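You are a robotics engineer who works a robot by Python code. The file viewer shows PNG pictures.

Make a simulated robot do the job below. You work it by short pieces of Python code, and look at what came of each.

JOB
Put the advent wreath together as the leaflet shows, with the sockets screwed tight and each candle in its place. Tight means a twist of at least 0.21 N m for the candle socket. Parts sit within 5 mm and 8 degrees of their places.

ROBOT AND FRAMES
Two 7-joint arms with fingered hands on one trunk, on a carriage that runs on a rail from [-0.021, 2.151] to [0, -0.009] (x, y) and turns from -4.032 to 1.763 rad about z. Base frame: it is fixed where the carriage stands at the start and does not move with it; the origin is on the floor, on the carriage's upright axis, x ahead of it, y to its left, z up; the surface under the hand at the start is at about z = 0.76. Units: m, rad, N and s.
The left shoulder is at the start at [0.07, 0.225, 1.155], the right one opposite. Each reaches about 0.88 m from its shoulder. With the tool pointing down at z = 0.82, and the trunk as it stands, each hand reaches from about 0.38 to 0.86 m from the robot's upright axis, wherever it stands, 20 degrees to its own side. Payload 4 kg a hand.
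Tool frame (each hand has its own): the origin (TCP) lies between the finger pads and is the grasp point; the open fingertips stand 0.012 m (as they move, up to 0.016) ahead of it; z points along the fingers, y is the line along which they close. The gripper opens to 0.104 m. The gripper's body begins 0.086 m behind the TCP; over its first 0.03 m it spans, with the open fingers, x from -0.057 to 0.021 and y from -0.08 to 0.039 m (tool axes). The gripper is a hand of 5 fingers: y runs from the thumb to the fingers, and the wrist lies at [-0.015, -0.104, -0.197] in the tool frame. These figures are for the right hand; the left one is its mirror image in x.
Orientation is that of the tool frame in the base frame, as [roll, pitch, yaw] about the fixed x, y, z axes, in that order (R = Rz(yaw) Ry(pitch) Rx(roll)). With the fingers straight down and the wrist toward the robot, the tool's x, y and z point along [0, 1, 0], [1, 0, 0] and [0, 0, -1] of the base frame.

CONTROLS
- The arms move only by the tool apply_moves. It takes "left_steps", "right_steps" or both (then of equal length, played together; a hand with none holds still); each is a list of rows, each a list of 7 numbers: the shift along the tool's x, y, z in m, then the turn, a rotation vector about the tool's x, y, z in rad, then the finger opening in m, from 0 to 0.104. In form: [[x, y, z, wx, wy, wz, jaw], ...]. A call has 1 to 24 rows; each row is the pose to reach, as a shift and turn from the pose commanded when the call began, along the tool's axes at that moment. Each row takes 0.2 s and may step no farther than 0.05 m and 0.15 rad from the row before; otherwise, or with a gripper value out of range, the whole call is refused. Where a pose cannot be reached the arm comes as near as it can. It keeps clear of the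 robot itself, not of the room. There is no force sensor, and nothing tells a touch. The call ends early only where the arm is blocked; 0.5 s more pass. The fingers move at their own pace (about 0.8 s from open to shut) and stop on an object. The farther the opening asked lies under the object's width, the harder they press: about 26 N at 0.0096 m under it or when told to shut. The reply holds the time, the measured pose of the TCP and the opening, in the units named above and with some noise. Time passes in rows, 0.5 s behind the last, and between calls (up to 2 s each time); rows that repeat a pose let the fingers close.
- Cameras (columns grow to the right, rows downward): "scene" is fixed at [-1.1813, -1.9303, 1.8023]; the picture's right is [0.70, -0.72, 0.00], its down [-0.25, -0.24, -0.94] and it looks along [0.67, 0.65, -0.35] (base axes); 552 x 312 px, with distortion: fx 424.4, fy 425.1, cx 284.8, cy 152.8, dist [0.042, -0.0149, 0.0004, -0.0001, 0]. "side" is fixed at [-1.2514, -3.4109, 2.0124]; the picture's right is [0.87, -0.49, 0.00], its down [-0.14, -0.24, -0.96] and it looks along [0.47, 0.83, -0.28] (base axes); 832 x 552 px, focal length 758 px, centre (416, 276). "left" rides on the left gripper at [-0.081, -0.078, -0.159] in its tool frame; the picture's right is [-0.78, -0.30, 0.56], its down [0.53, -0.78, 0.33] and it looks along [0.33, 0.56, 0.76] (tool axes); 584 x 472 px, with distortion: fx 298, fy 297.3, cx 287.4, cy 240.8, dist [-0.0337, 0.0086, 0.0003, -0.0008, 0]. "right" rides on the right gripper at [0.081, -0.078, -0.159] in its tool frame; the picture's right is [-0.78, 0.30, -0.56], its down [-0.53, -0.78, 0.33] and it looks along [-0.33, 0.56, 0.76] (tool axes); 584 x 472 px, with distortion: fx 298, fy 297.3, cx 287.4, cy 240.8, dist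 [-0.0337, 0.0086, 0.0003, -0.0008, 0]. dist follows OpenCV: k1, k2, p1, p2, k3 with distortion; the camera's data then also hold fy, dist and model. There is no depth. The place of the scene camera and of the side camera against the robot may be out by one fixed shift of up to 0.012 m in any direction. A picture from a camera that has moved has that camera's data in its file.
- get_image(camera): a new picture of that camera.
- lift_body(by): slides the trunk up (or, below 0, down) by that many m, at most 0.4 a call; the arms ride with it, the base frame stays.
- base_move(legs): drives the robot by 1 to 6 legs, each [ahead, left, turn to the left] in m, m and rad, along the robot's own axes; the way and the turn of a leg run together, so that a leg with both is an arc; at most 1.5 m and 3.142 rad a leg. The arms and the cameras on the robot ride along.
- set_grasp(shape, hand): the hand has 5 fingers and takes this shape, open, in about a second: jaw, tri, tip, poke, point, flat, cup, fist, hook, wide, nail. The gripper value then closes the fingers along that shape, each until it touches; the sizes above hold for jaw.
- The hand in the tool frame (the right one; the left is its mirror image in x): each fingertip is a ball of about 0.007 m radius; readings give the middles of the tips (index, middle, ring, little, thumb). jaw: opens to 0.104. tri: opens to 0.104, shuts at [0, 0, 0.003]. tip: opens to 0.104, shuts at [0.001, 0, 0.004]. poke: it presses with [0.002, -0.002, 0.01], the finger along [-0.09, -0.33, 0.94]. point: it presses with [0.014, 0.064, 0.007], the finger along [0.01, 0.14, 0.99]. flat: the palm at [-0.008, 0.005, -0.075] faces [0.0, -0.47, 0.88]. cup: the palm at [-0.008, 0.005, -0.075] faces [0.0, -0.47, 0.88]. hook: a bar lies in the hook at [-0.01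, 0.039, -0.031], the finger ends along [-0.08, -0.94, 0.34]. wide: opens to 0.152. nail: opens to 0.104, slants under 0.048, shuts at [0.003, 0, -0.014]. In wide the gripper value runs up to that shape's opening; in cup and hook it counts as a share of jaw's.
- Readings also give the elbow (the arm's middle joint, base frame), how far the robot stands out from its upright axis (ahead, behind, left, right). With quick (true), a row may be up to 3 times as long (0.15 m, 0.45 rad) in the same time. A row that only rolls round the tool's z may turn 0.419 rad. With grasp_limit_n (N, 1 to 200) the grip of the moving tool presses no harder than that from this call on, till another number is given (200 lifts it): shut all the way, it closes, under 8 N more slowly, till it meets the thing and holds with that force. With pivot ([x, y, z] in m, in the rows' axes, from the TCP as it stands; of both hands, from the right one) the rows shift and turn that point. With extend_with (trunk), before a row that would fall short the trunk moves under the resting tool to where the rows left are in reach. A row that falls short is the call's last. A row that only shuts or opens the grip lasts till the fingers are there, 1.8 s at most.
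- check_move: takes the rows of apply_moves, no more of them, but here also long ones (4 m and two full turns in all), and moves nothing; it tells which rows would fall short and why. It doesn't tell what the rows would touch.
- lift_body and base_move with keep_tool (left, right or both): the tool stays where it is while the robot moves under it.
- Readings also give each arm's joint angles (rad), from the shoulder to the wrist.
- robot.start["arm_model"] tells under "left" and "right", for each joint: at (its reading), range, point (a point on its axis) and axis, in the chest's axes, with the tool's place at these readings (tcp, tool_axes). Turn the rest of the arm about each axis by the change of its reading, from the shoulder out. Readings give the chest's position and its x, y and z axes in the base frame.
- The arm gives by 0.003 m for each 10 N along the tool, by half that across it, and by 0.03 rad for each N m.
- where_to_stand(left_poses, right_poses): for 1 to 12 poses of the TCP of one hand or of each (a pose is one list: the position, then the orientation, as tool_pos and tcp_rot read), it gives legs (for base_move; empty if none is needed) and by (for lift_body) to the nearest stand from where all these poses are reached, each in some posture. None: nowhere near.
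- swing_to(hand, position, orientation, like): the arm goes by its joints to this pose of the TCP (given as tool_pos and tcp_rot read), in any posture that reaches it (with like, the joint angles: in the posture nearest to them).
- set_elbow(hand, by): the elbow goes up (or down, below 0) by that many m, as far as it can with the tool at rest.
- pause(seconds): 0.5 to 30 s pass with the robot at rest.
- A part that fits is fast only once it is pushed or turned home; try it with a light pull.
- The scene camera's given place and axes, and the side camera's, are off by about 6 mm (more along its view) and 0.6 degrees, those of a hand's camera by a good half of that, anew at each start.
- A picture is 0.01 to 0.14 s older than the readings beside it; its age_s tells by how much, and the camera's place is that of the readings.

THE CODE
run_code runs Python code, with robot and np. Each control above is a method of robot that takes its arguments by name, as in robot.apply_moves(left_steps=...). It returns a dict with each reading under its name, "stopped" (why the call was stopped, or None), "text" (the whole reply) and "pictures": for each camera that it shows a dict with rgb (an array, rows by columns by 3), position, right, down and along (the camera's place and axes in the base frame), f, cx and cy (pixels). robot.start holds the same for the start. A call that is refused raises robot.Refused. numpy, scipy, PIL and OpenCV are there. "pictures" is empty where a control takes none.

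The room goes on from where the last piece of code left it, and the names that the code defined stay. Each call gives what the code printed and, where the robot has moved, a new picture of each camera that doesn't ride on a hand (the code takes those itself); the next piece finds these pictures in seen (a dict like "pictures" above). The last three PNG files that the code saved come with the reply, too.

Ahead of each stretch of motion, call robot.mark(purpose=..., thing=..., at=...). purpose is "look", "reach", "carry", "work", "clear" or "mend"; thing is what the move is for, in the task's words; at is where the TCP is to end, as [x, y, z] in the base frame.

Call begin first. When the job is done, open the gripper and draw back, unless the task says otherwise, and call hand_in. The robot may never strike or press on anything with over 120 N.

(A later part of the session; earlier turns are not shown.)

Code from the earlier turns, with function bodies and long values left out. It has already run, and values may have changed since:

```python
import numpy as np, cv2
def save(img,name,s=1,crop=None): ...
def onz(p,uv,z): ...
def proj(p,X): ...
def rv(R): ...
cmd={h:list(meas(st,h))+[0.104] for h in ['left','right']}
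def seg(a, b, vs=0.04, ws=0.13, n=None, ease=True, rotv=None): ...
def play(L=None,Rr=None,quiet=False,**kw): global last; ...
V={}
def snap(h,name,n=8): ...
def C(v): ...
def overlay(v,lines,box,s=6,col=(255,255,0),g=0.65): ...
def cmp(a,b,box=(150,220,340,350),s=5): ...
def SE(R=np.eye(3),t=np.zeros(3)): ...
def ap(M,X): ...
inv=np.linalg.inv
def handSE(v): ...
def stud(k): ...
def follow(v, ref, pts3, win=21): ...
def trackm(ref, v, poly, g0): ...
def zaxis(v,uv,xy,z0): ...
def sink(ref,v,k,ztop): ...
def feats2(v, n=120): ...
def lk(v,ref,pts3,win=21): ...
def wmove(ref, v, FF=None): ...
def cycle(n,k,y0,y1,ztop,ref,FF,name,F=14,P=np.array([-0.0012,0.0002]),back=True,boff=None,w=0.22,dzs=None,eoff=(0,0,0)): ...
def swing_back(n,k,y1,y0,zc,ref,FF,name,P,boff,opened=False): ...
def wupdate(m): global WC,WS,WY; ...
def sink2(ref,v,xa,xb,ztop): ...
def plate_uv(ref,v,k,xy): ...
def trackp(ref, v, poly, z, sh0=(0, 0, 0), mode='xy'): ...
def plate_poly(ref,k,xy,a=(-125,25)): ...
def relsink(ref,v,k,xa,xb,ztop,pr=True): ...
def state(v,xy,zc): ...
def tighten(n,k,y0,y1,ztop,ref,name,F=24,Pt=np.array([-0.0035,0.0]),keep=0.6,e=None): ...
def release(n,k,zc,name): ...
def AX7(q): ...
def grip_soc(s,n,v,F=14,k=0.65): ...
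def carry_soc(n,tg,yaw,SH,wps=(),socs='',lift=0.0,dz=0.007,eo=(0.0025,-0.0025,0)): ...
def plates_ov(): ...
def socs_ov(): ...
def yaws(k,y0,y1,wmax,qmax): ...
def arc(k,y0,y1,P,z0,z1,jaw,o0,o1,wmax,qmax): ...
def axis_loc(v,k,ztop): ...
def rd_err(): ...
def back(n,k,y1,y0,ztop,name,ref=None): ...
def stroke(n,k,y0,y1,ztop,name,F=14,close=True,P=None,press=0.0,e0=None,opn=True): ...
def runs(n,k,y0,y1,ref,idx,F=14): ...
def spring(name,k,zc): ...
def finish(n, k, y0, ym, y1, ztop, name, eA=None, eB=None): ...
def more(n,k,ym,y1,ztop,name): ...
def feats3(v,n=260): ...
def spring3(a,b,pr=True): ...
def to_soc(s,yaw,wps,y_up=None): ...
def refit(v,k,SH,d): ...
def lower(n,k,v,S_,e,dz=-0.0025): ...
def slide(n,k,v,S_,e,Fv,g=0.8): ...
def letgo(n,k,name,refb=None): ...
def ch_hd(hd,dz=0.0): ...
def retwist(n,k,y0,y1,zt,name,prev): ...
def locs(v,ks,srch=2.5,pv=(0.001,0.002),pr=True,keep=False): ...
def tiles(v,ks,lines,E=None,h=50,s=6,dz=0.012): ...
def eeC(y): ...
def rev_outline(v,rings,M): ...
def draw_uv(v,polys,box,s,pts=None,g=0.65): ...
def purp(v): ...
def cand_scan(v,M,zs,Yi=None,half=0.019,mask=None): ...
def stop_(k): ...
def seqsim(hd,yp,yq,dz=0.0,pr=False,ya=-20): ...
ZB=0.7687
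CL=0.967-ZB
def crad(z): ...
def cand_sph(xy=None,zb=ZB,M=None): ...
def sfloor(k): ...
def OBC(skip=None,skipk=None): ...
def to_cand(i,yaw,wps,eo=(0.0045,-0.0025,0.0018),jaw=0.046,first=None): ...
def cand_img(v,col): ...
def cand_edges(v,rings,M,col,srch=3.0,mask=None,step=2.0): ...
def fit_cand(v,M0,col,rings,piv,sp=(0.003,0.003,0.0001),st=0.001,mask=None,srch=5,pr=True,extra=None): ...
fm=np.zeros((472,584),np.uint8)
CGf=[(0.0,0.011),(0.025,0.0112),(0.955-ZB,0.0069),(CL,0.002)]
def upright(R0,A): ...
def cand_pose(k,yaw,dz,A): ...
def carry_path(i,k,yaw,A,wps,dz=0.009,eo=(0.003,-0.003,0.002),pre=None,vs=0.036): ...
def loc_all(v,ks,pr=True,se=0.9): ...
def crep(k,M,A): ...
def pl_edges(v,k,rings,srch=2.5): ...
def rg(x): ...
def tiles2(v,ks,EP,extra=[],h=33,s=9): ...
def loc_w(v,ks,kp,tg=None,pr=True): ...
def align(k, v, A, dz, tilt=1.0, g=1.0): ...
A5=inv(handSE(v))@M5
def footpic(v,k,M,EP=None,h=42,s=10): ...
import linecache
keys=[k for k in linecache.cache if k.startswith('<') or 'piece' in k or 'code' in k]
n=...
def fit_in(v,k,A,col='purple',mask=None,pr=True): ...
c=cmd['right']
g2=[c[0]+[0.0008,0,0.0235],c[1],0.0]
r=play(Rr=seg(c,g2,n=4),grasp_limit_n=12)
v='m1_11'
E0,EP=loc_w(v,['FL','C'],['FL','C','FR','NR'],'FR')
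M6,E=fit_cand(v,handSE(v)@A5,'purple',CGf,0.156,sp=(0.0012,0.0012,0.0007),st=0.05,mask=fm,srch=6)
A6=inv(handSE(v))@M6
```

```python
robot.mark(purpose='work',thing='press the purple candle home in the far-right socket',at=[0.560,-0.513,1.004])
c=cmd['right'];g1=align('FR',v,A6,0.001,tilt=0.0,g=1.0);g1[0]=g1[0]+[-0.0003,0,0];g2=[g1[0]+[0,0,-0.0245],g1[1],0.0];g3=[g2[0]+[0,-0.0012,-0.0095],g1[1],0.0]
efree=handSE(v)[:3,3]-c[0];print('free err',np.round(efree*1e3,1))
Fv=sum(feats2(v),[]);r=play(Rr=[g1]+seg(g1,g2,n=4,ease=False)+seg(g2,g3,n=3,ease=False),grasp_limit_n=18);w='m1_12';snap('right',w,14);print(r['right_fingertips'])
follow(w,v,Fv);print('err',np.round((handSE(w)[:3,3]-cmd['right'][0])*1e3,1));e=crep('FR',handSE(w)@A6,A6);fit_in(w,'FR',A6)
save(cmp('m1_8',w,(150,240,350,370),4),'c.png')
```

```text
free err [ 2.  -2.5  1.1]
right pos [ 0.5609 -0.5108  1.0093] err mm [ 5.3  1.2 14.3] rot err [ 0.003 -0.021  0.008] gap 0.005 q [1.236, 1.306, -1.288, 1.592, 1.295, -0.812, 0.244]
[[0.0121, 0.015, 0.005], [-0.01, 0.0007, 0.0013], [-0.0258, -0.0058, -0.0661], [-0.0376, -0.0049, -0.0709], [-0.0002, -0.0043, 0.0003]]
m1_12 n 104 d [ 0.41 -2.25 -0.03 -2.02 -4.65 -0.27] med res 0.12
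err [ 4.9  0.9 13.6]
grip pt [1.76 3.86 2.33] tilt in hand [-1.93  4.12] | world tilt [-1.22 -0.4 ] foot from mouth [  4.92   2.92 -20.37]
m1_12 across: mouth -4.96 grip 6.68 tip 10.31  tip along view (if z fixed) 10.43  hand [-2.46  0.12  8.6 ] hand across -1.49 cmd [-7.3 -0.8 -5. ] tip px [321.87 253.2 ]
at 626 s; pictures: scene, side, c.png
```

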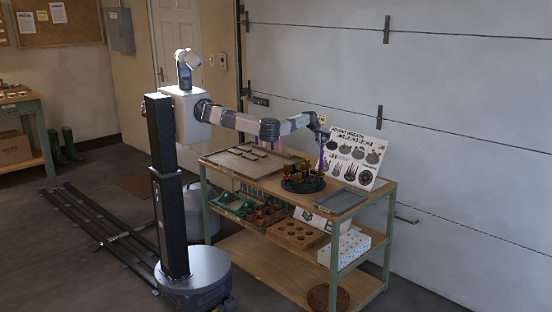

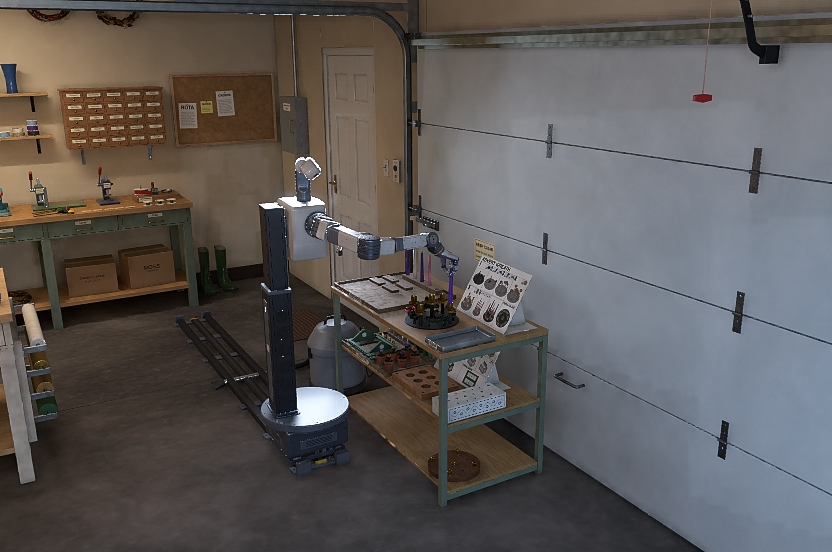

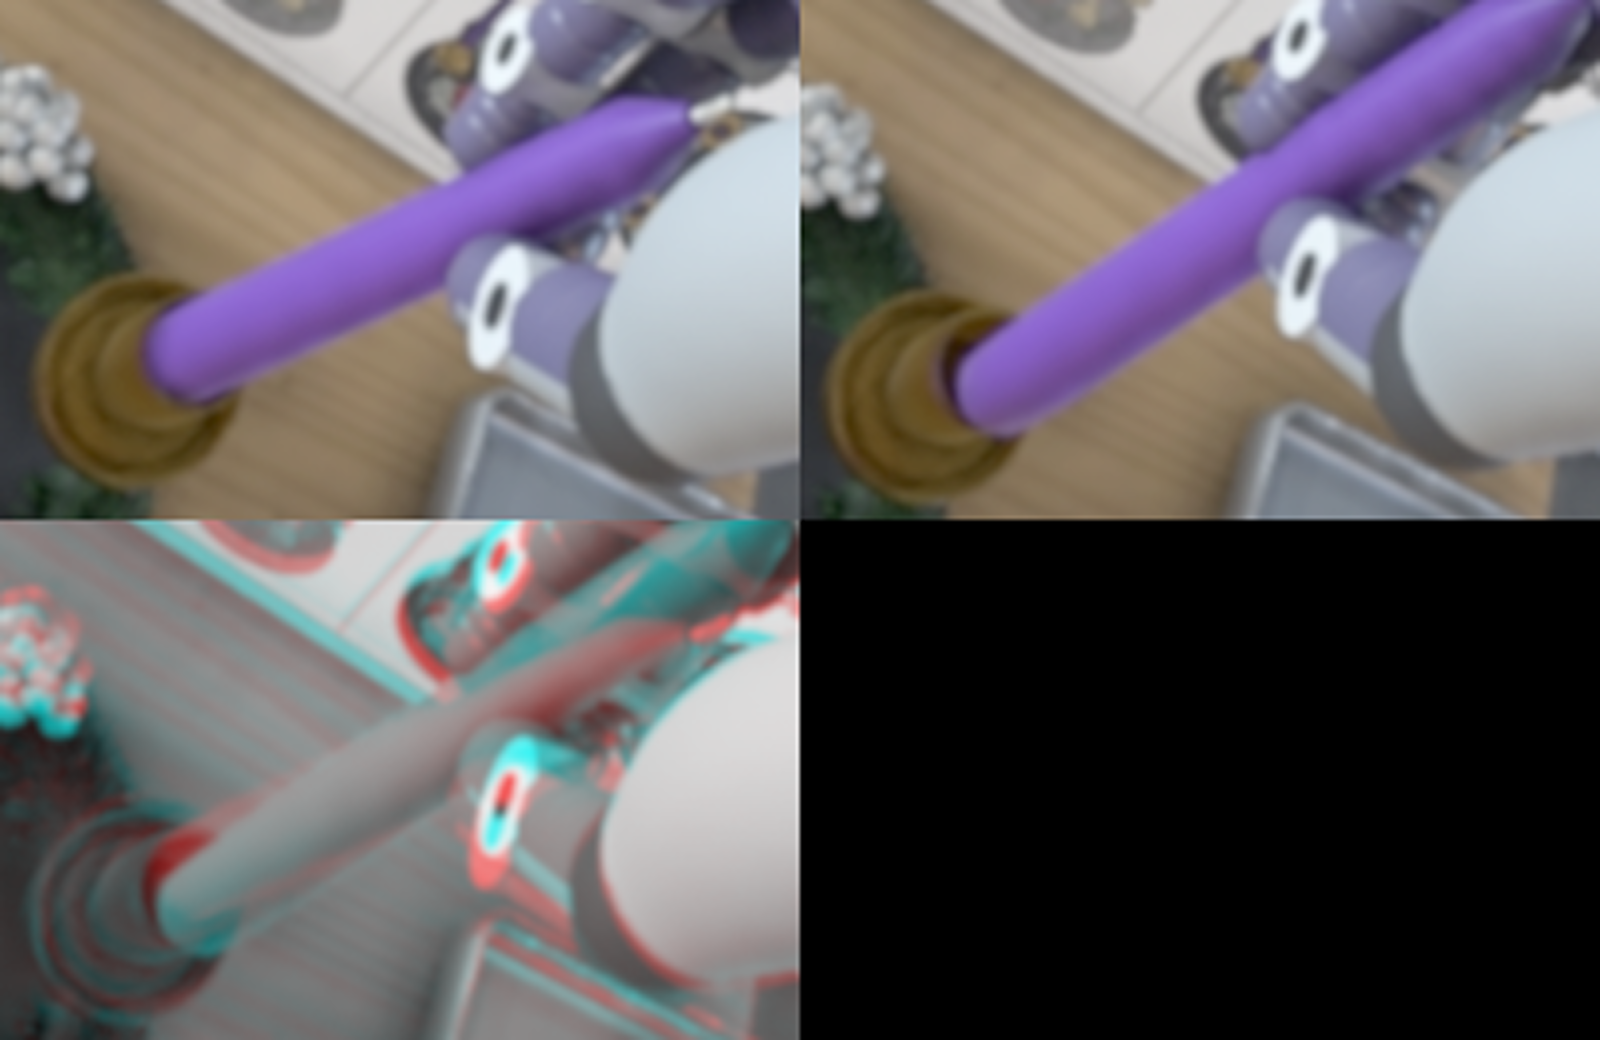

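```python
v='m1_12';E0,EP=loc_w(v,['FL','C'],['FL','C','FR','NR'],'FR')
fm2=np.zeros((472,584),np.uint8);cv2.circle(fm2,(272,270),15,1,-1);cv2.circle(fm2,(276,303),18,1,-1);cv2.circle(fm2,(294,290),12,1,-1);fm2[310:,262:]=1
Hn=handSE(v);foot=np.ravel(onz(C(v),np.array([199.5,338.0]),stop_('FR')));gp=ap(Hn,np.array([0.0,0.009,0.002]));z_=(gp-foot)/np.linalg.norm(gp-foot);x_=np.cross([0,1.0,0],z_);x_/=np.linalg.norm(x_)
M0=SE(np.c_[x_,np.cross(z_,x_),z_],foot);M7,E=fit_cand(v,M0,'purple',CGf,0.135,sp=(0.003,0.003,0.003),st=0.05,mask=fm2,srch=7);A7=inv(Hn)@M7;e=crep('FR',M7,A7)
print('tip in hand',np.round(ap(A7,np.array([0,0,CL]))*1e3,1),'wick',np.round(ap(A7,np.array([0,0,CL+0.008]))*1e3,1),'at tips',np.round(ap(A7,np.array([0,0,0.138]))*1e3,1))
save(np.vstack([overlay(v,[],(150,210,380,370),6),draw_uv(v,[rev_outline(v,CGf,M7)]+[proj(C(v),L) for L in socs_ov()],(150,210,380,370),6,E)]),'b.png');save(footpic(v,'FR',M7,EP),'a.png')
```

```text
m1_12 dv [-1.25  0.47 -1.05  3.71 -0.84 -1.62] {'FL': (25, 0.19), 'C': (19, 0.27)} plates {'FL': (64, 0.63), 'C': (98, 0.38), 'FR': (51, 0.46), 'NR': (33, 0.6)}
m1_12 cand d [ 1.05  1.9  -0.91] tilt [-1.   -0.34] bias px 0.21 n 158 med 0.13
grip pt [  2.46  13.14 -15.59] tilt in hand [1.61 9.89] | world tilt [4.28 3.29] foot from mouth [-3.28 -5.46 -1.02]
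tip in hand [  3.6  20.4 -57.2] wick [  3.9  21.8 -65.1] at tips [ 2.  10.   2.1]
at 626 s; pictures: b.png, a.png
```

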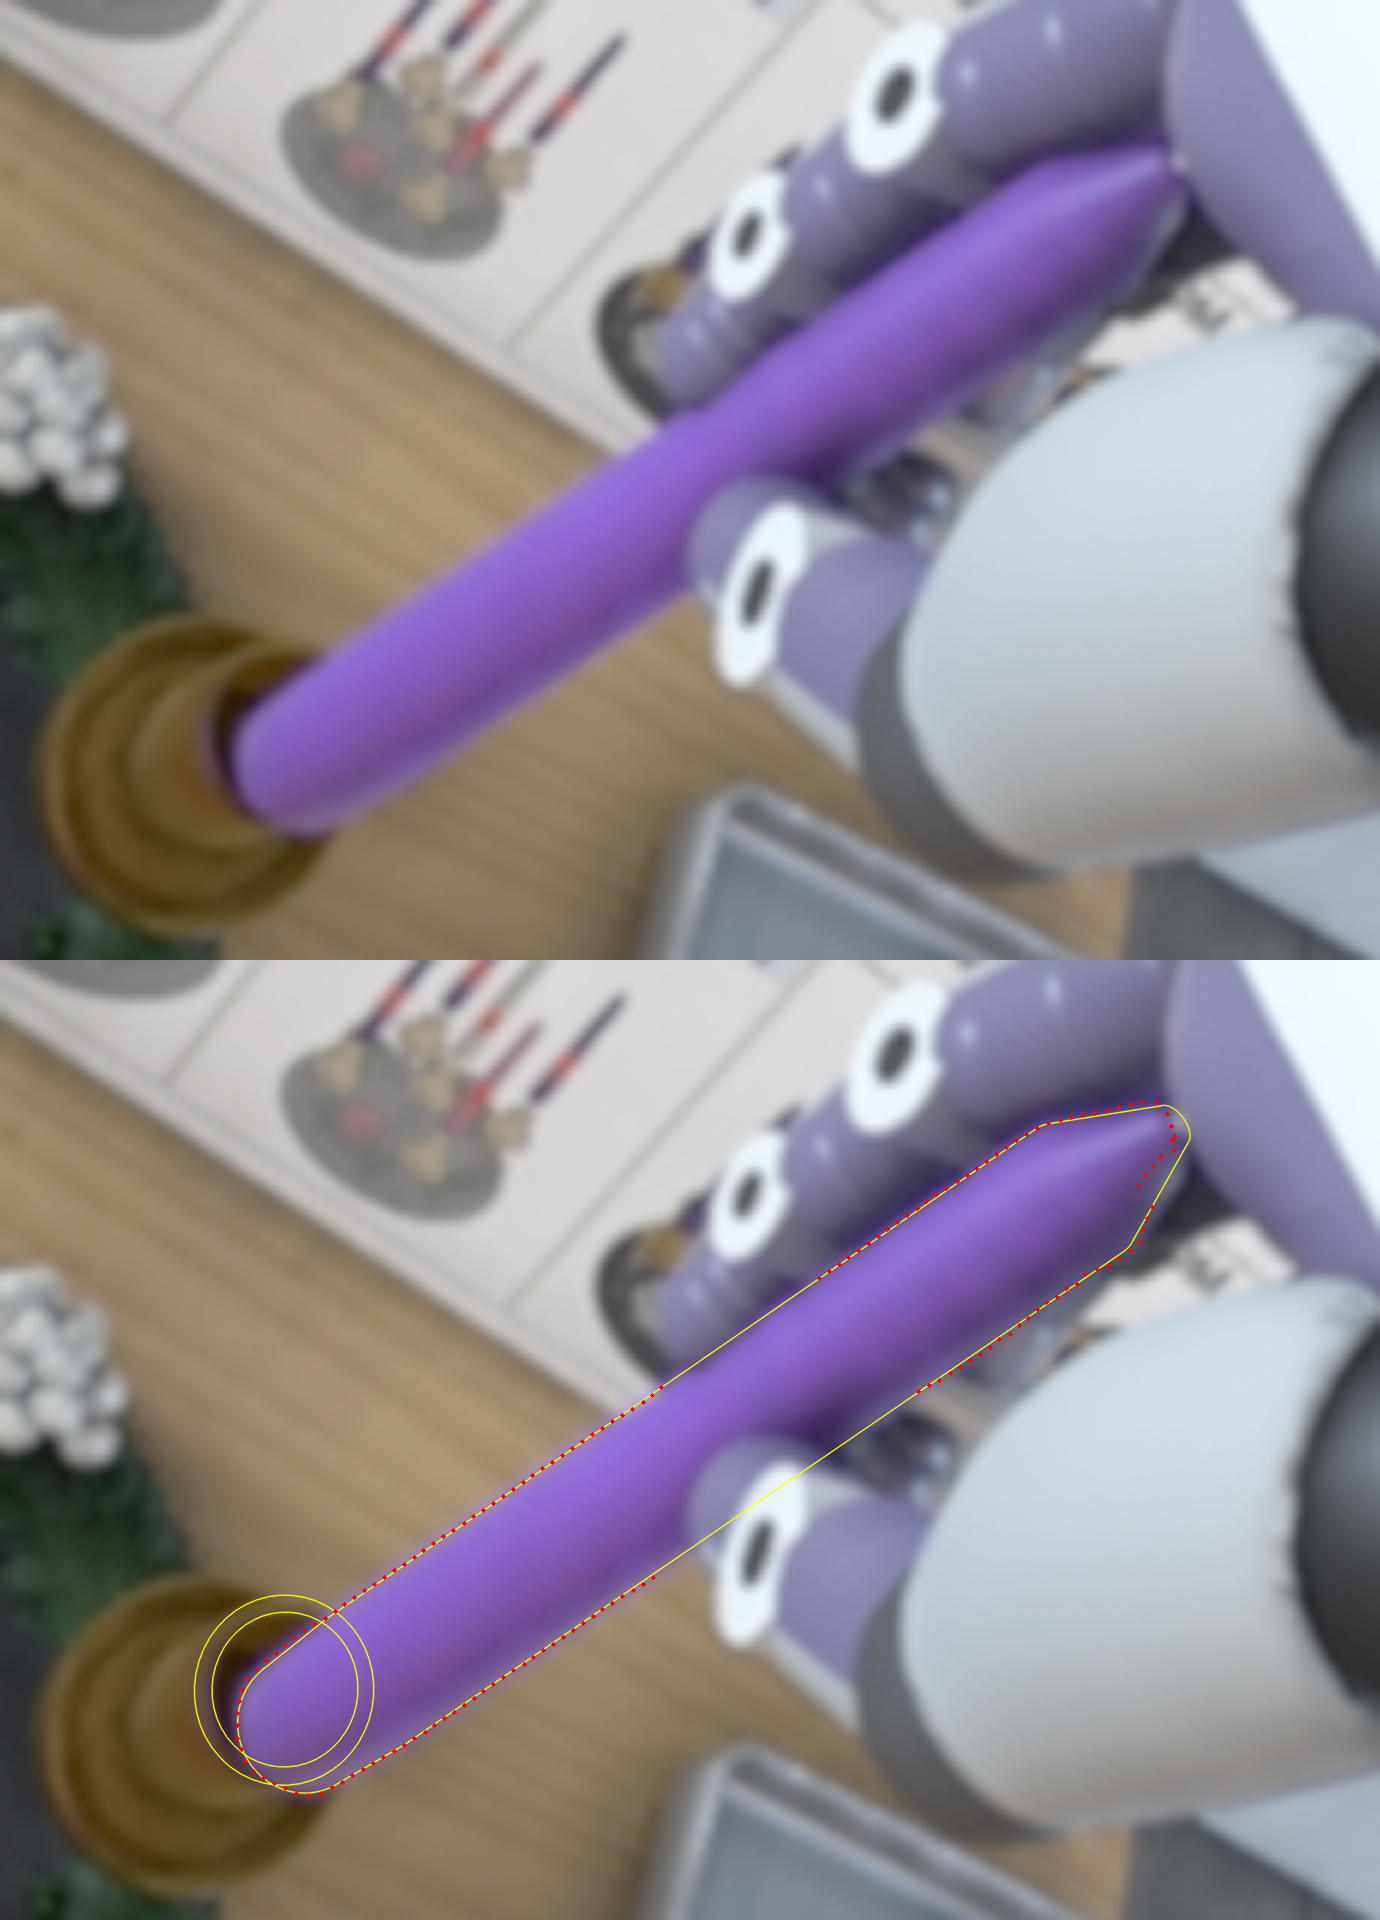

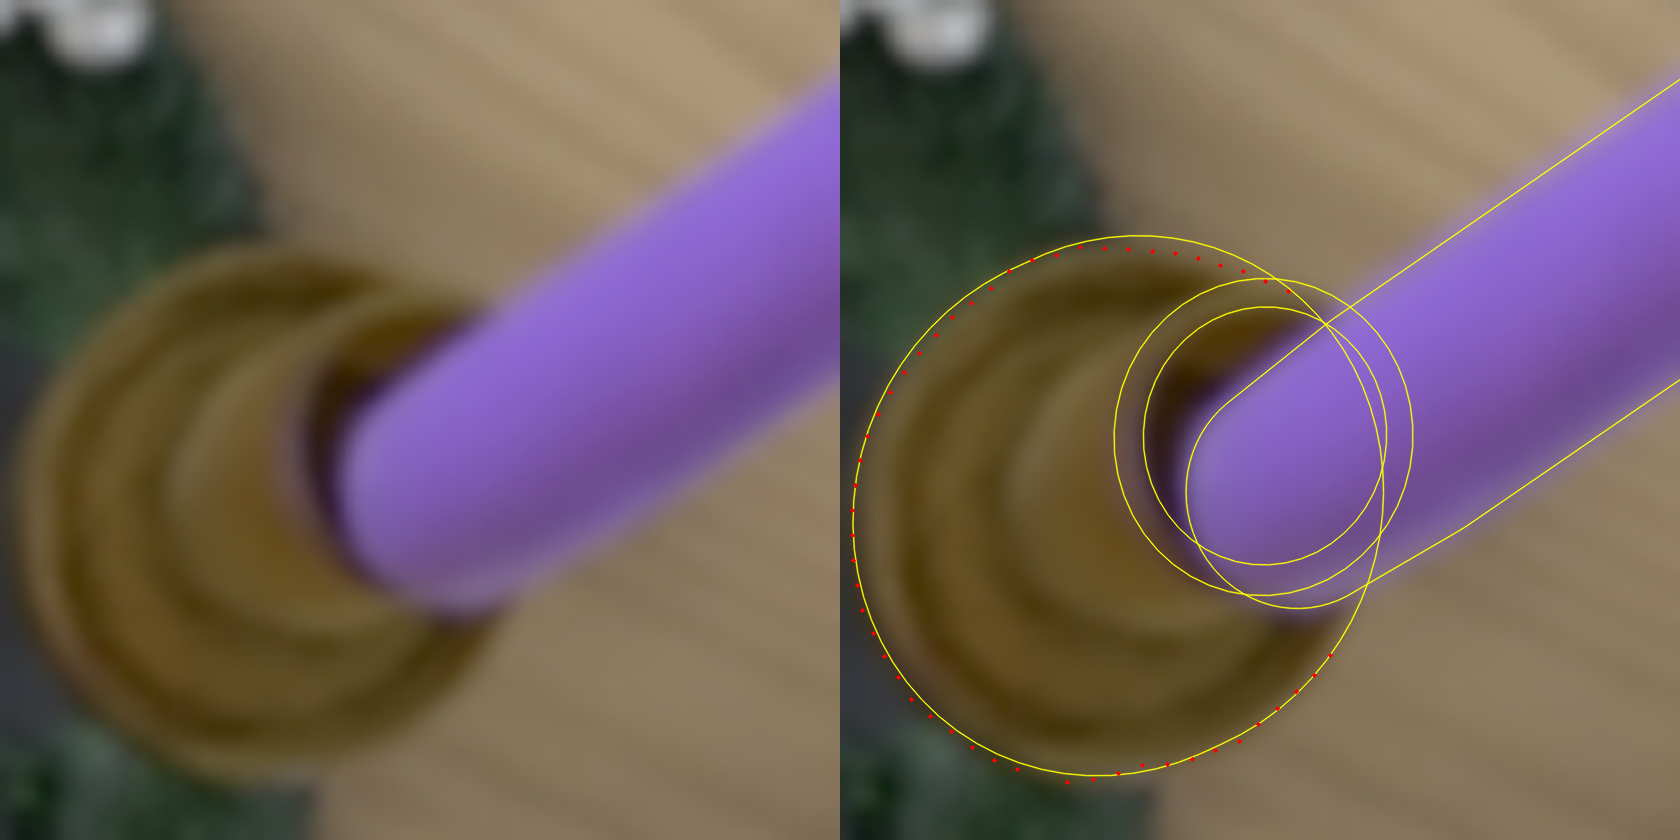

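```python
def free_err(v):
    Hn=handSE(v);c=V[v]['cmd'];return Hn[:3,3]-c[0],Hn[:3,:3]@c[1].T
ef,eR=free_err('m1_11');print(ef*1e3,rv(eR))
def cmd_for(Hn,ef,eR): return [Hn[:3,3]-ef,eR.T@Hn[:3,:3],0.0]
Hn=handSE('m1_12');foot=ap(Hn,A7[:3,3]);Ru=upright(Hn[:3,:3],A7);Ht=SE(Ru,foot-Ru@A7[:3,3])
c=cmd['right'];t0=cmd_for(Hn,ef,eR);t0[0]=t0[0]-[0,0,0.002];t1=cmd_for(Ht,ef,eR);t1[0]=t1[0]-[0,0,0.0003]
print(np.round((t0[0]-c[0])*1e3,1),np.round((t1[0]-t0[0])*1e3,1),np.degrees(rv(t1[1]@c[1].T)))
robot.mark(purpose='mend',thing='stand the purple candle upright over the far-right socket',at=t1[0].round(3).tolist())
r=play(Rr=seg(c,t0,n=2,ease=False)+seg(t0,t1,n=4));v='m1_13';snap('right',v,14);print(r['right_fingertips'])
E0,EP=loc_w(v,['FL','C'],['FL','C','FR','NR'],'FR')
M8,E=fit_cand(v,handSE(v)@A7,'purple',CGf,0.135,sp=(0.002,0.002,0.002),st=0.05,mask=fm2,srch=7);A8=inv(handSE(v))@M8;e=crep('FR',M8,A8);print('err',np.round(free_err(v)[0]*1e3,1))
print('tip in hand',np.round(ap(A8,np.array([0,0,CL]))*1e3,1),'at tips',np.round(ap(A8,np.array([0,0,0.138]))*1e3,1))
save(np.vstack([overlay(v,[],(150,210,380,370),6),draw_uv(v,[rev_outline(v,CGf,M8)]+[proj(C(v),L) for L in socs_ov()],(150,210,380,370),6,E)]),'b.png')
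```

```text
[ 2.0146 -2.5151  1.1194] [ 0.0007 -0.0024  0.0056]
[ 2.2  3.8 10.5] [-10.4  -8.    1.4] [ 3.4011 -5.4554  0.1541]
right pos [ 0.5513 -0.518   1.0092] err mm [ 3.9 -1.8  2.3] rot err [ 0.008 -0.004  0.005] gap 0.0059 q [1.185, 1.382, -1.278, 1.63, 1.368, -0.674, 0.22]
[[0.0107, 0.0153, 0.005], [-0.0095, 0.0004, 0.0013], [-0.0258, -0.0058, -0.0661], [-0.0376, -0.0049, -0.0709], [0.0013, -0.0051, 0.0004]]
m1_13 dv [-0.11  0.68 -0.56  1.96 -0.65 -2.99] {'FL': (25, 0.17), 'C': (18, 0.21)} plates {'FL': (58, 0.53), 'C': (97, 0.43), 'FR': (52, 0.51), 'NR': (24, 0.52)}
m1_13 cand d [-0.84 -0.14 -0.25] tilt [-0.64  0.21] bias px 0.18 n 160 med 0.15
grip pt [  2.55  12.35 -15.48] tilt in hand [ 2.25 10.1 ] | world tilt [0.06 0.44] foot from mouth [-2.83 -5.55 -0.44]
err [ 3.4 -1.4  2.2]
tip in hand [  4.2  19.8 -57.1] at tips [1.8 9.2 2.2]
at 628 s; pictures: scene, side, b.png
```

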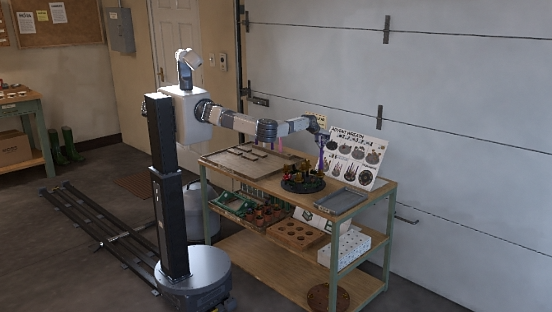

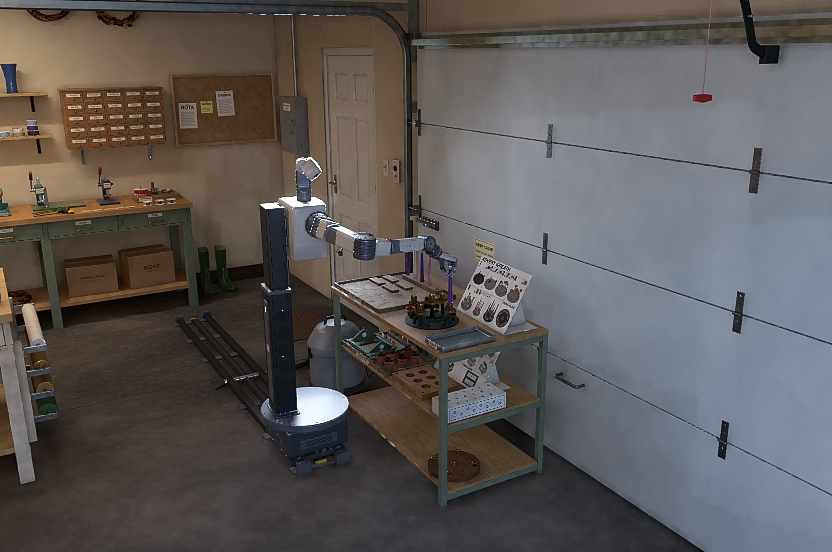

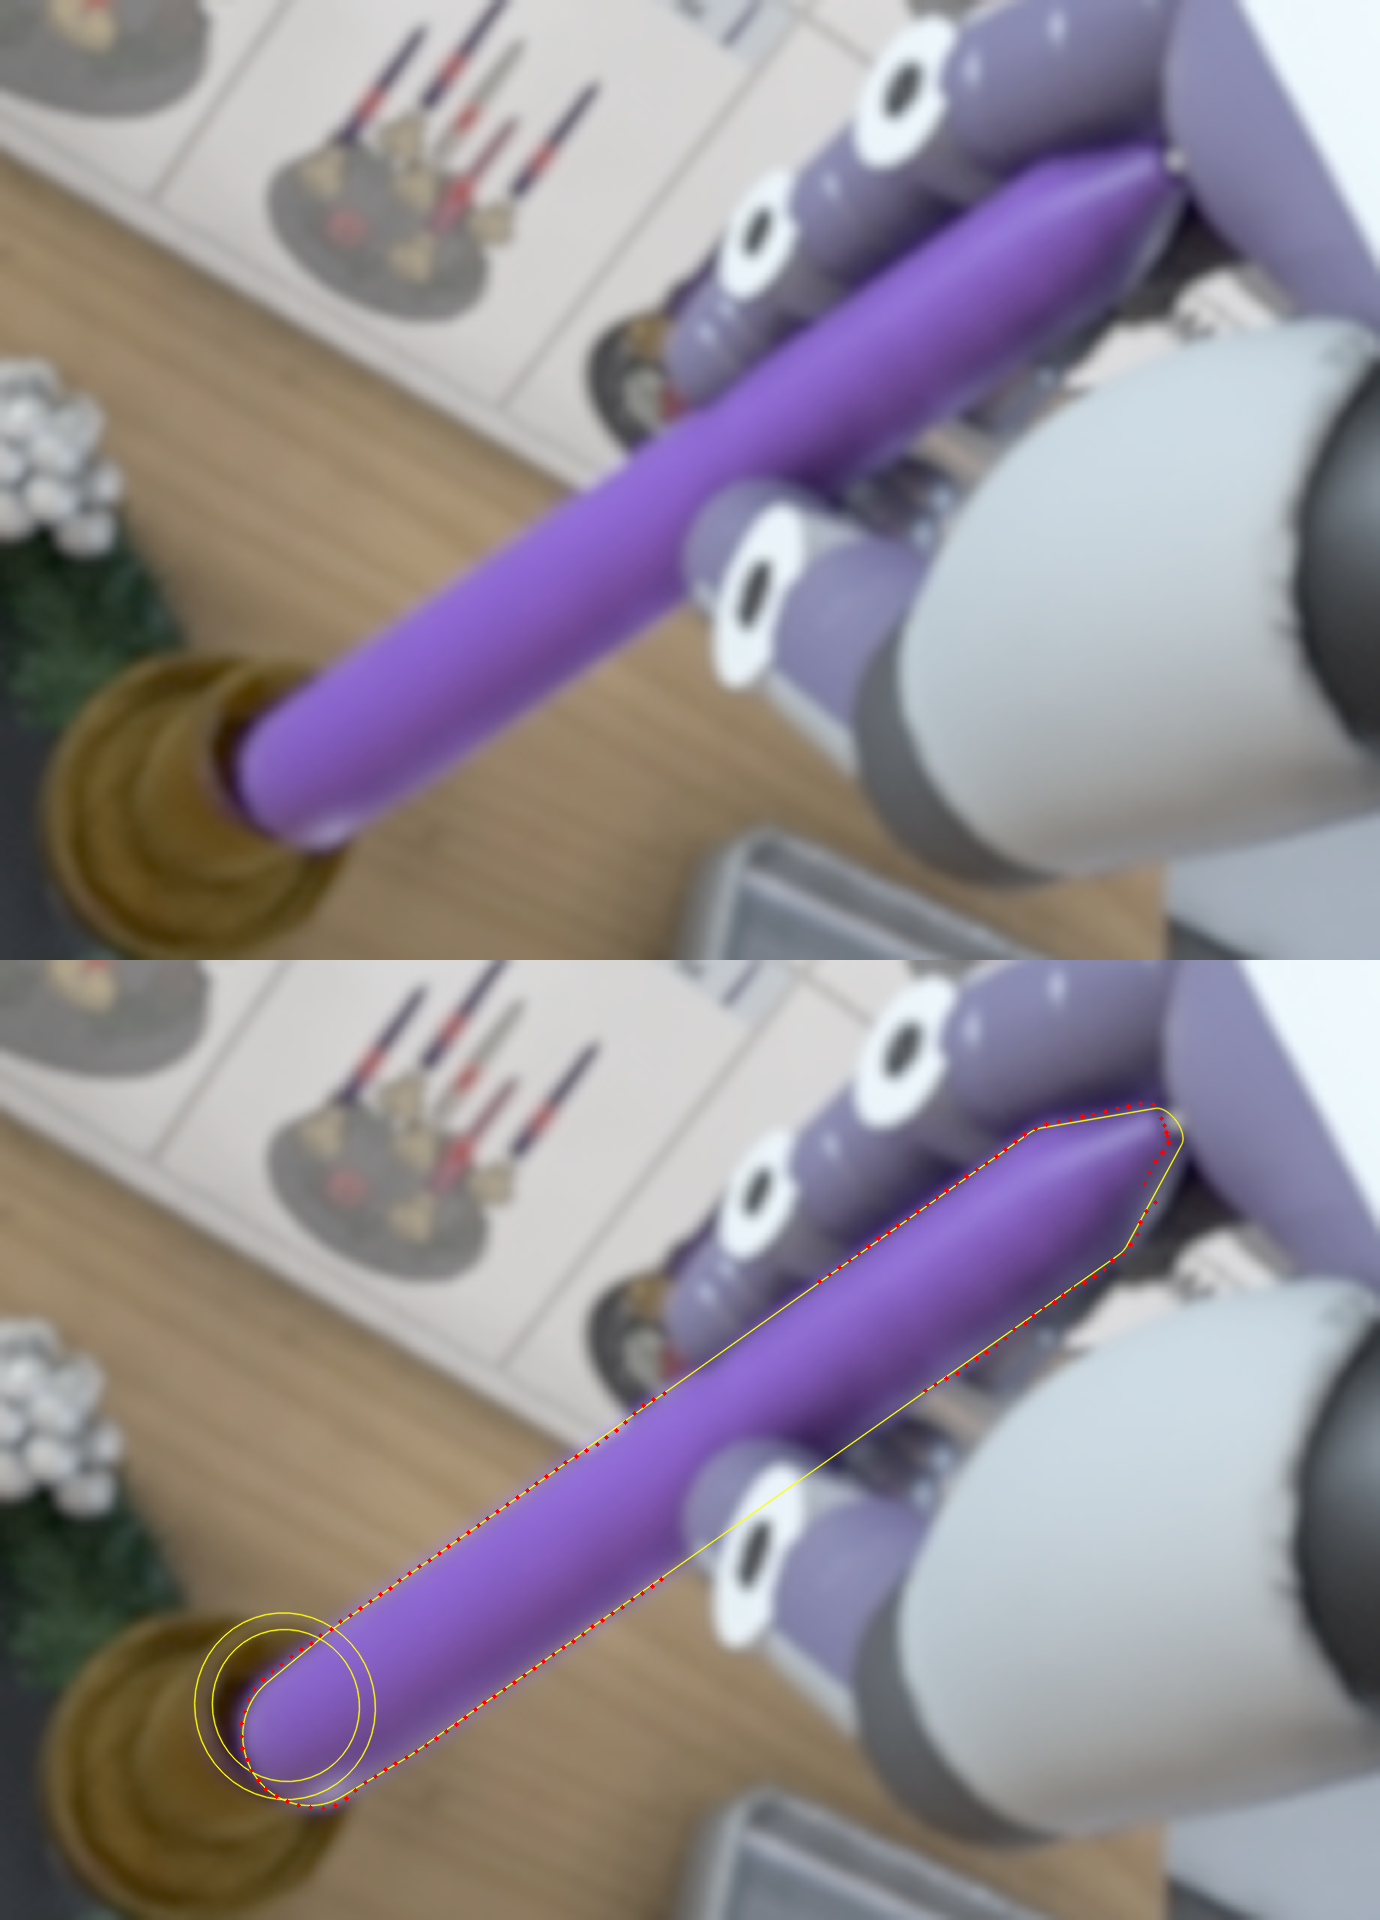

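```python
c=cmd['right'];u=[c[0]+[0,0,0.0032],c[1],0.0];g1=[u[0]+[-e[0]+0.0003,-e[1]+0.0003,0],c[1],0.0]
r=play(Rr=[u]+seg(u,g1,n=2,ease=False));v='m1_14';snap('right',v,14);print(r['right_fingertips'])
E0,EP=loc_w(v,['FL','C'],['FL','C','FR','NR'],'FR')
M9,E=fit_cand(v,handSE(v)@A8,'purple',CGf,0.135,sp=(0.002,0.002,0.001),st=0.05,mask=fm2,srch=7);A9=inv(handSE(v))@M9;e=crep('FR',M9,A9);print('err',np.round(free_err(v)[0]*1e3,1))
print('tip in hand',np.round(ap(A9,np.array([0,0,CL]))*1e3,1),'at tips',np.round(ap(A9,np.array([0,0,0.138]))*1e3,1))
save(footpic(v,'FR',M9,EP),'b.png');save(cmp('m1_13',v,(150,220,370,370),4),'c.png')
```

```text
right pos [ 0.5543 -0.5134  1.0123] err mm [ 3.8 -3.1  2.2] rot err [ 0.005 -0.001  0.004] gap 0.0042 q [1.19, 1.375, -1.272, 1.641, 1.344, -0.691, 0.246]
[[0.0101, 0.0161, 0.0053], [-0.0087, -0.0012, 0.0013], [-0.0258, -0.0058, -0.0661], [-0.0376, -0.0049, -0.0709], [0.0023, -0.0047, 0.0012]]
m1_14 dv [-0.12  0.32 -0.23  3.63  0.14 -2.41] {'FL': (25, 0.13), 'C': (18, 0.29)} plates {'FL': (56, 0.49), 'C': (96, 0.46), 'FR': (53, 0.48), 'NR': (18, 0.54)}
m1_14 cand d [-0.67  0.7  -0.05] tilt [-5.5  -3.37] bias px 0.14 n 133 med 0.12
grip pt [  5.27  10.43 -15.52] tilt in hand [7.73 6.71] | world tilt [-3.14  5.99] foot from mouth [  6.  -13.    2.9]
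err [ 2.3 -2.4  1.5]
tip in hand [ 11.   15.4 -57.1] at tips [2.8 8.3 2.2]
at 629 s; pictures: scene, side, b.png, c.png
```

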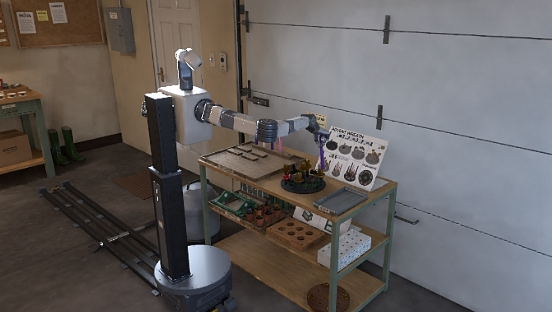

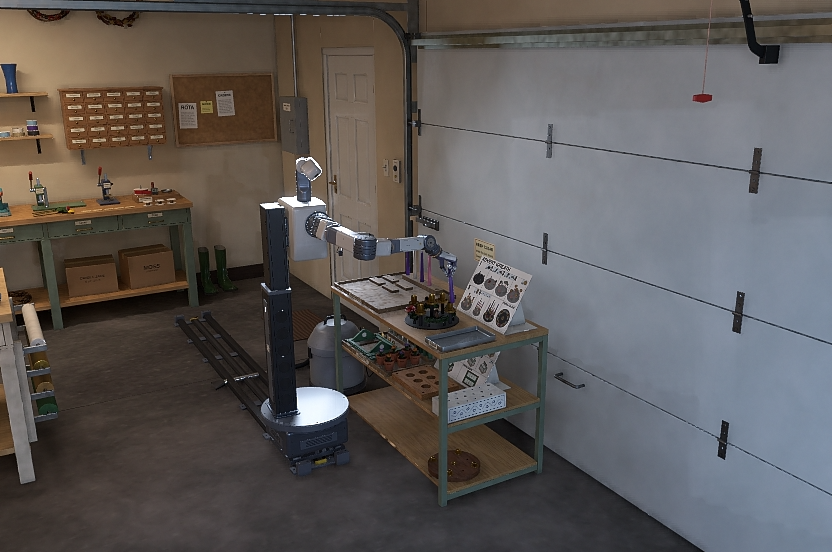

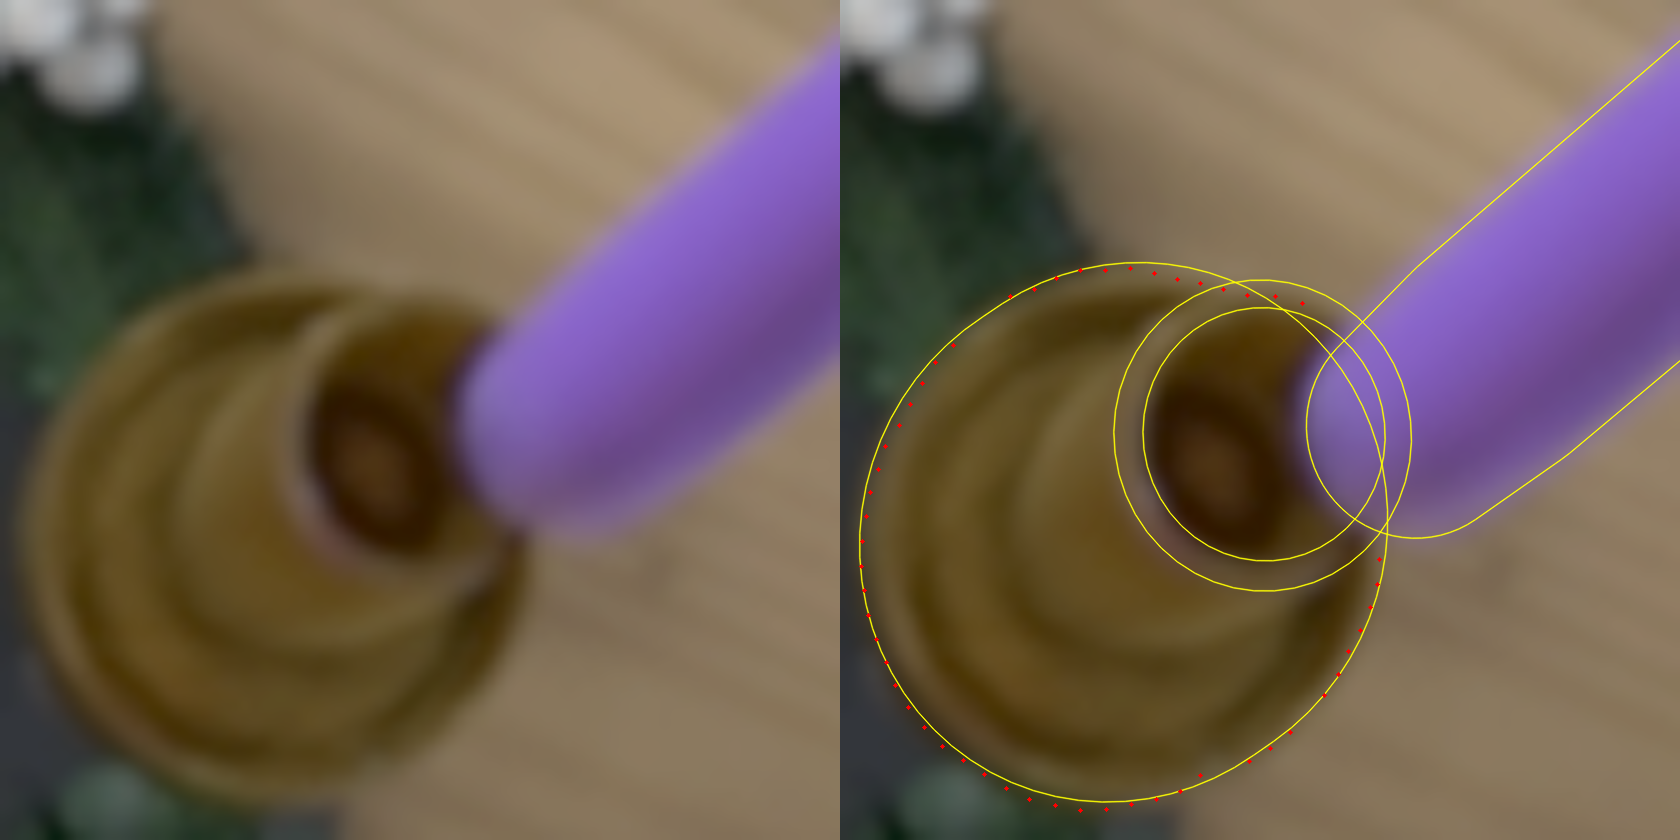

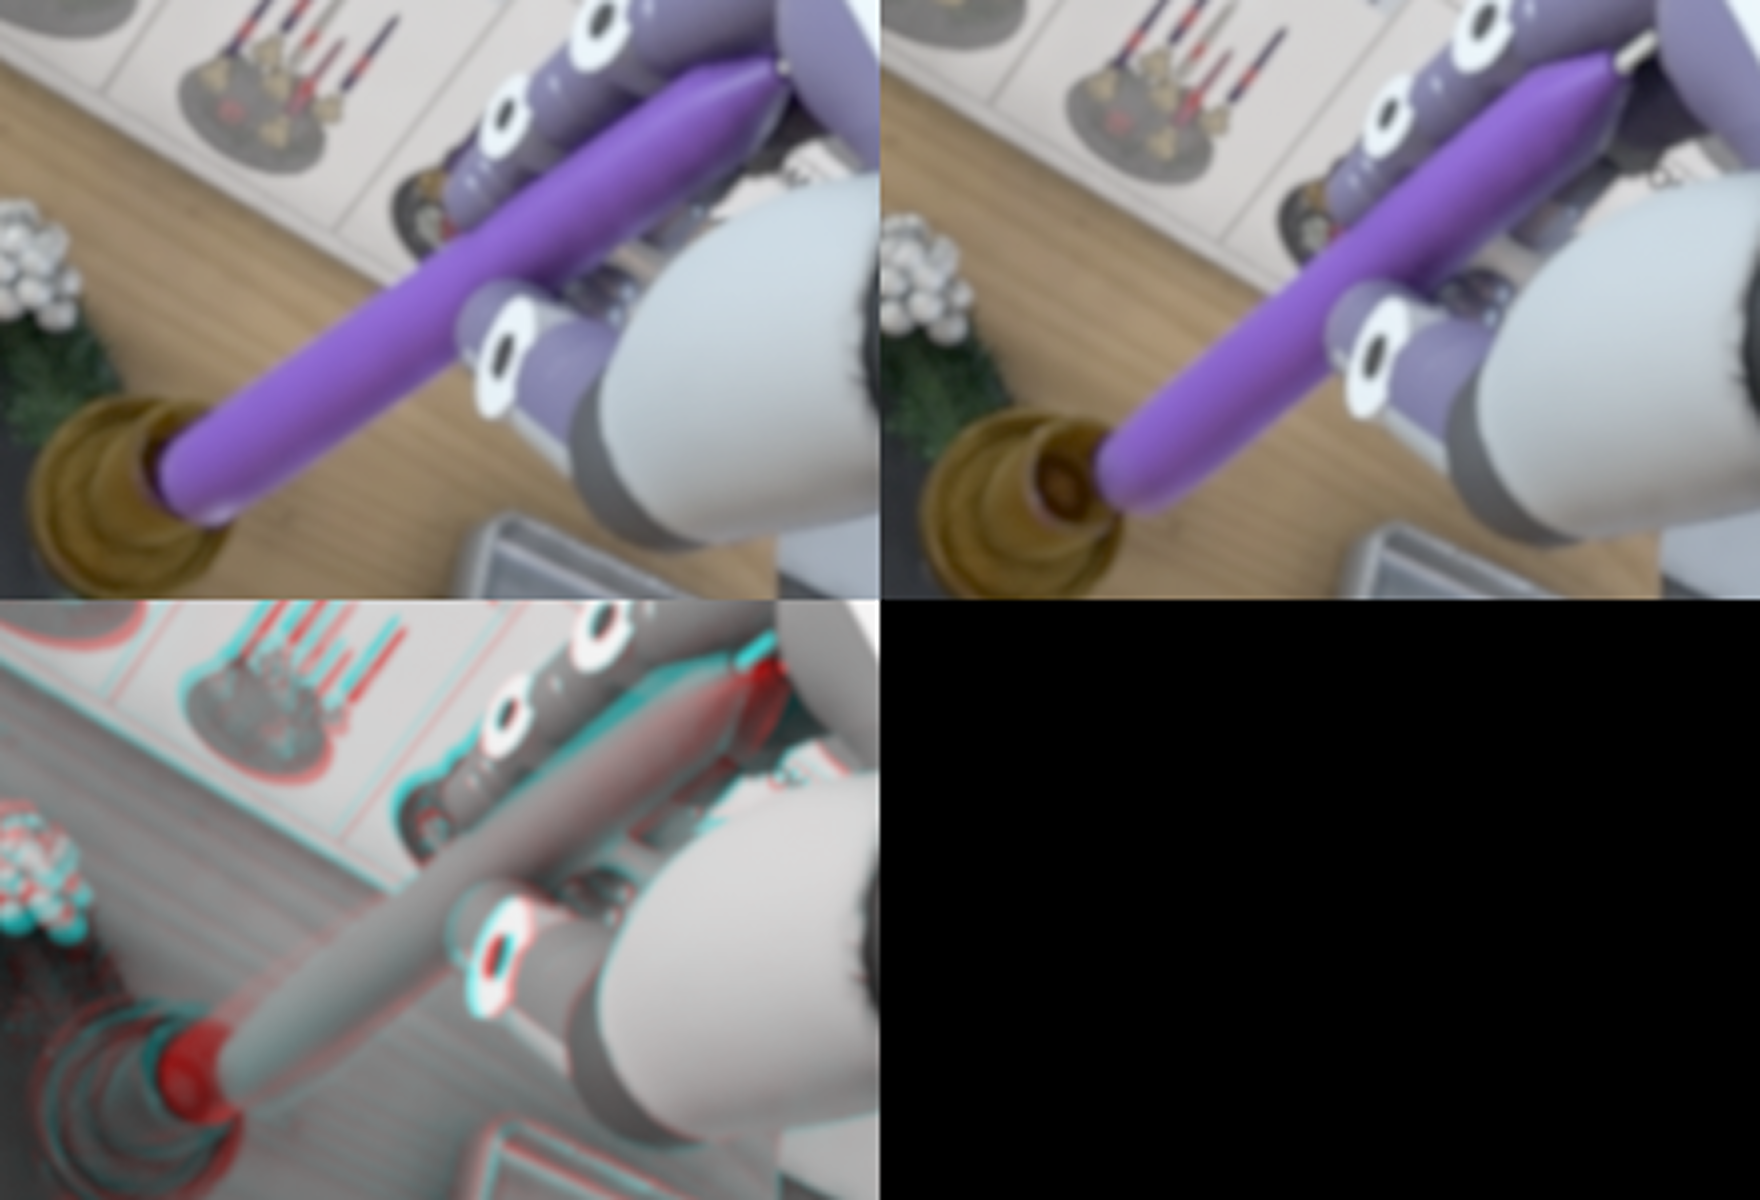

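```python
c=cmd['right'];g1=align('FR',v,A9,0.0035);print(np.round((g1[0]-c[0])*1e3,1),np.degrees(rv(g1[1]@c[1].T)))
def pivpath(c,g,P,n):
    # rows from c to g along which the point P (hand frame) moves straight
    out=[];a=c[0]+c[1]@P;b=g[0]+g[1]@P
    for s in seg(c,g,n=n):
        t=np.linalg.norm(rv(s[1]@c[1].T))/max(1e-9,np.linalg.norm(rv(g[1]@c[1].T)));out.append([a+(b-a)*t-s[1]@P,s[1],g[2]])
    return out
r=play(Rr=pivpath(c,g1,A9[:3,3],4));v='m1_15';snap('right',v,14);print(r['right_fingertips'])
E0,EP=loc_w(v,['FL','C','FR'],['FL','C','FR','NR'],'FR')
M10,E=fit_cand(v,handSE(v)@A9,'purple',CGf,0.135,sp=(0.0012,0.0012,0.001),st=0.05,mask=fm2,srch=7);A10=inv(handSE(v))@M10;e=crep('FR',M10,A10);print('err',np.round(free_err(v)[0]*1e3,1))
print('tip in hand',np.round(ap(A10,np.array([0,0,CL]))*1e3,1),'at tips',np.round(ap(A10,np.array([0,0,0.138]))*1e3,1))
save(footpic(v,'FR',M10,EP),'b.png');save(cmp('m1_14',v,(150,220,370,370),4),'c.png')
```

```text
[ 1.6 -1.5  1.7] [5.9995 3.145  0.    ]
right pos [ 0.5563 -0.5144  1.0142] err mm [ 4.2 -2.6  2.4] rot err [ 0.002 -0.002  0.004] gap 0.0043 q [1.199, 1.346, -1.25, 1.545, 1.536, -0.756, 0.127]
[[0.0093, 0.0169, 0.0046], [-0.0087, -0.0012, 0.0013], [-0.0258, -0.0058, -0.0661], [-0.0376, -0.0049, -0.0709], [0.0023, -0.0047, 0.0012]]
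m1_15 dv [-0.44  1.52 -0.19  1.91 -0.33 -2.79] {'FL': (25, 0.24), 'C': (19, 0.14), 'FR': (19, 0.39)} plates {'FL': (58, 0.86), 'C': (88, 0.51), 'FR': (48, 0.5), 'NR': (24, 0.45)}
m1_15 cand d [ 0.03 -0.51 -0.85] tilt [-1.36  0.17] bias px 0.04 n 132 med 0.22
grip pt [  5.14  10.42 -14.67] tilt in hand [9.08 6.86] | world tilt [0.19 1.42] foot from mouth [-0.   -4.52  2.38]
err [ 2.7 -3.   1.2]
tip in hand [ 11.8  15.5 -56.1] at tips [2.3 8.3 3. ]
at 630 s; pictures: scene, side, b.png, c.png
```

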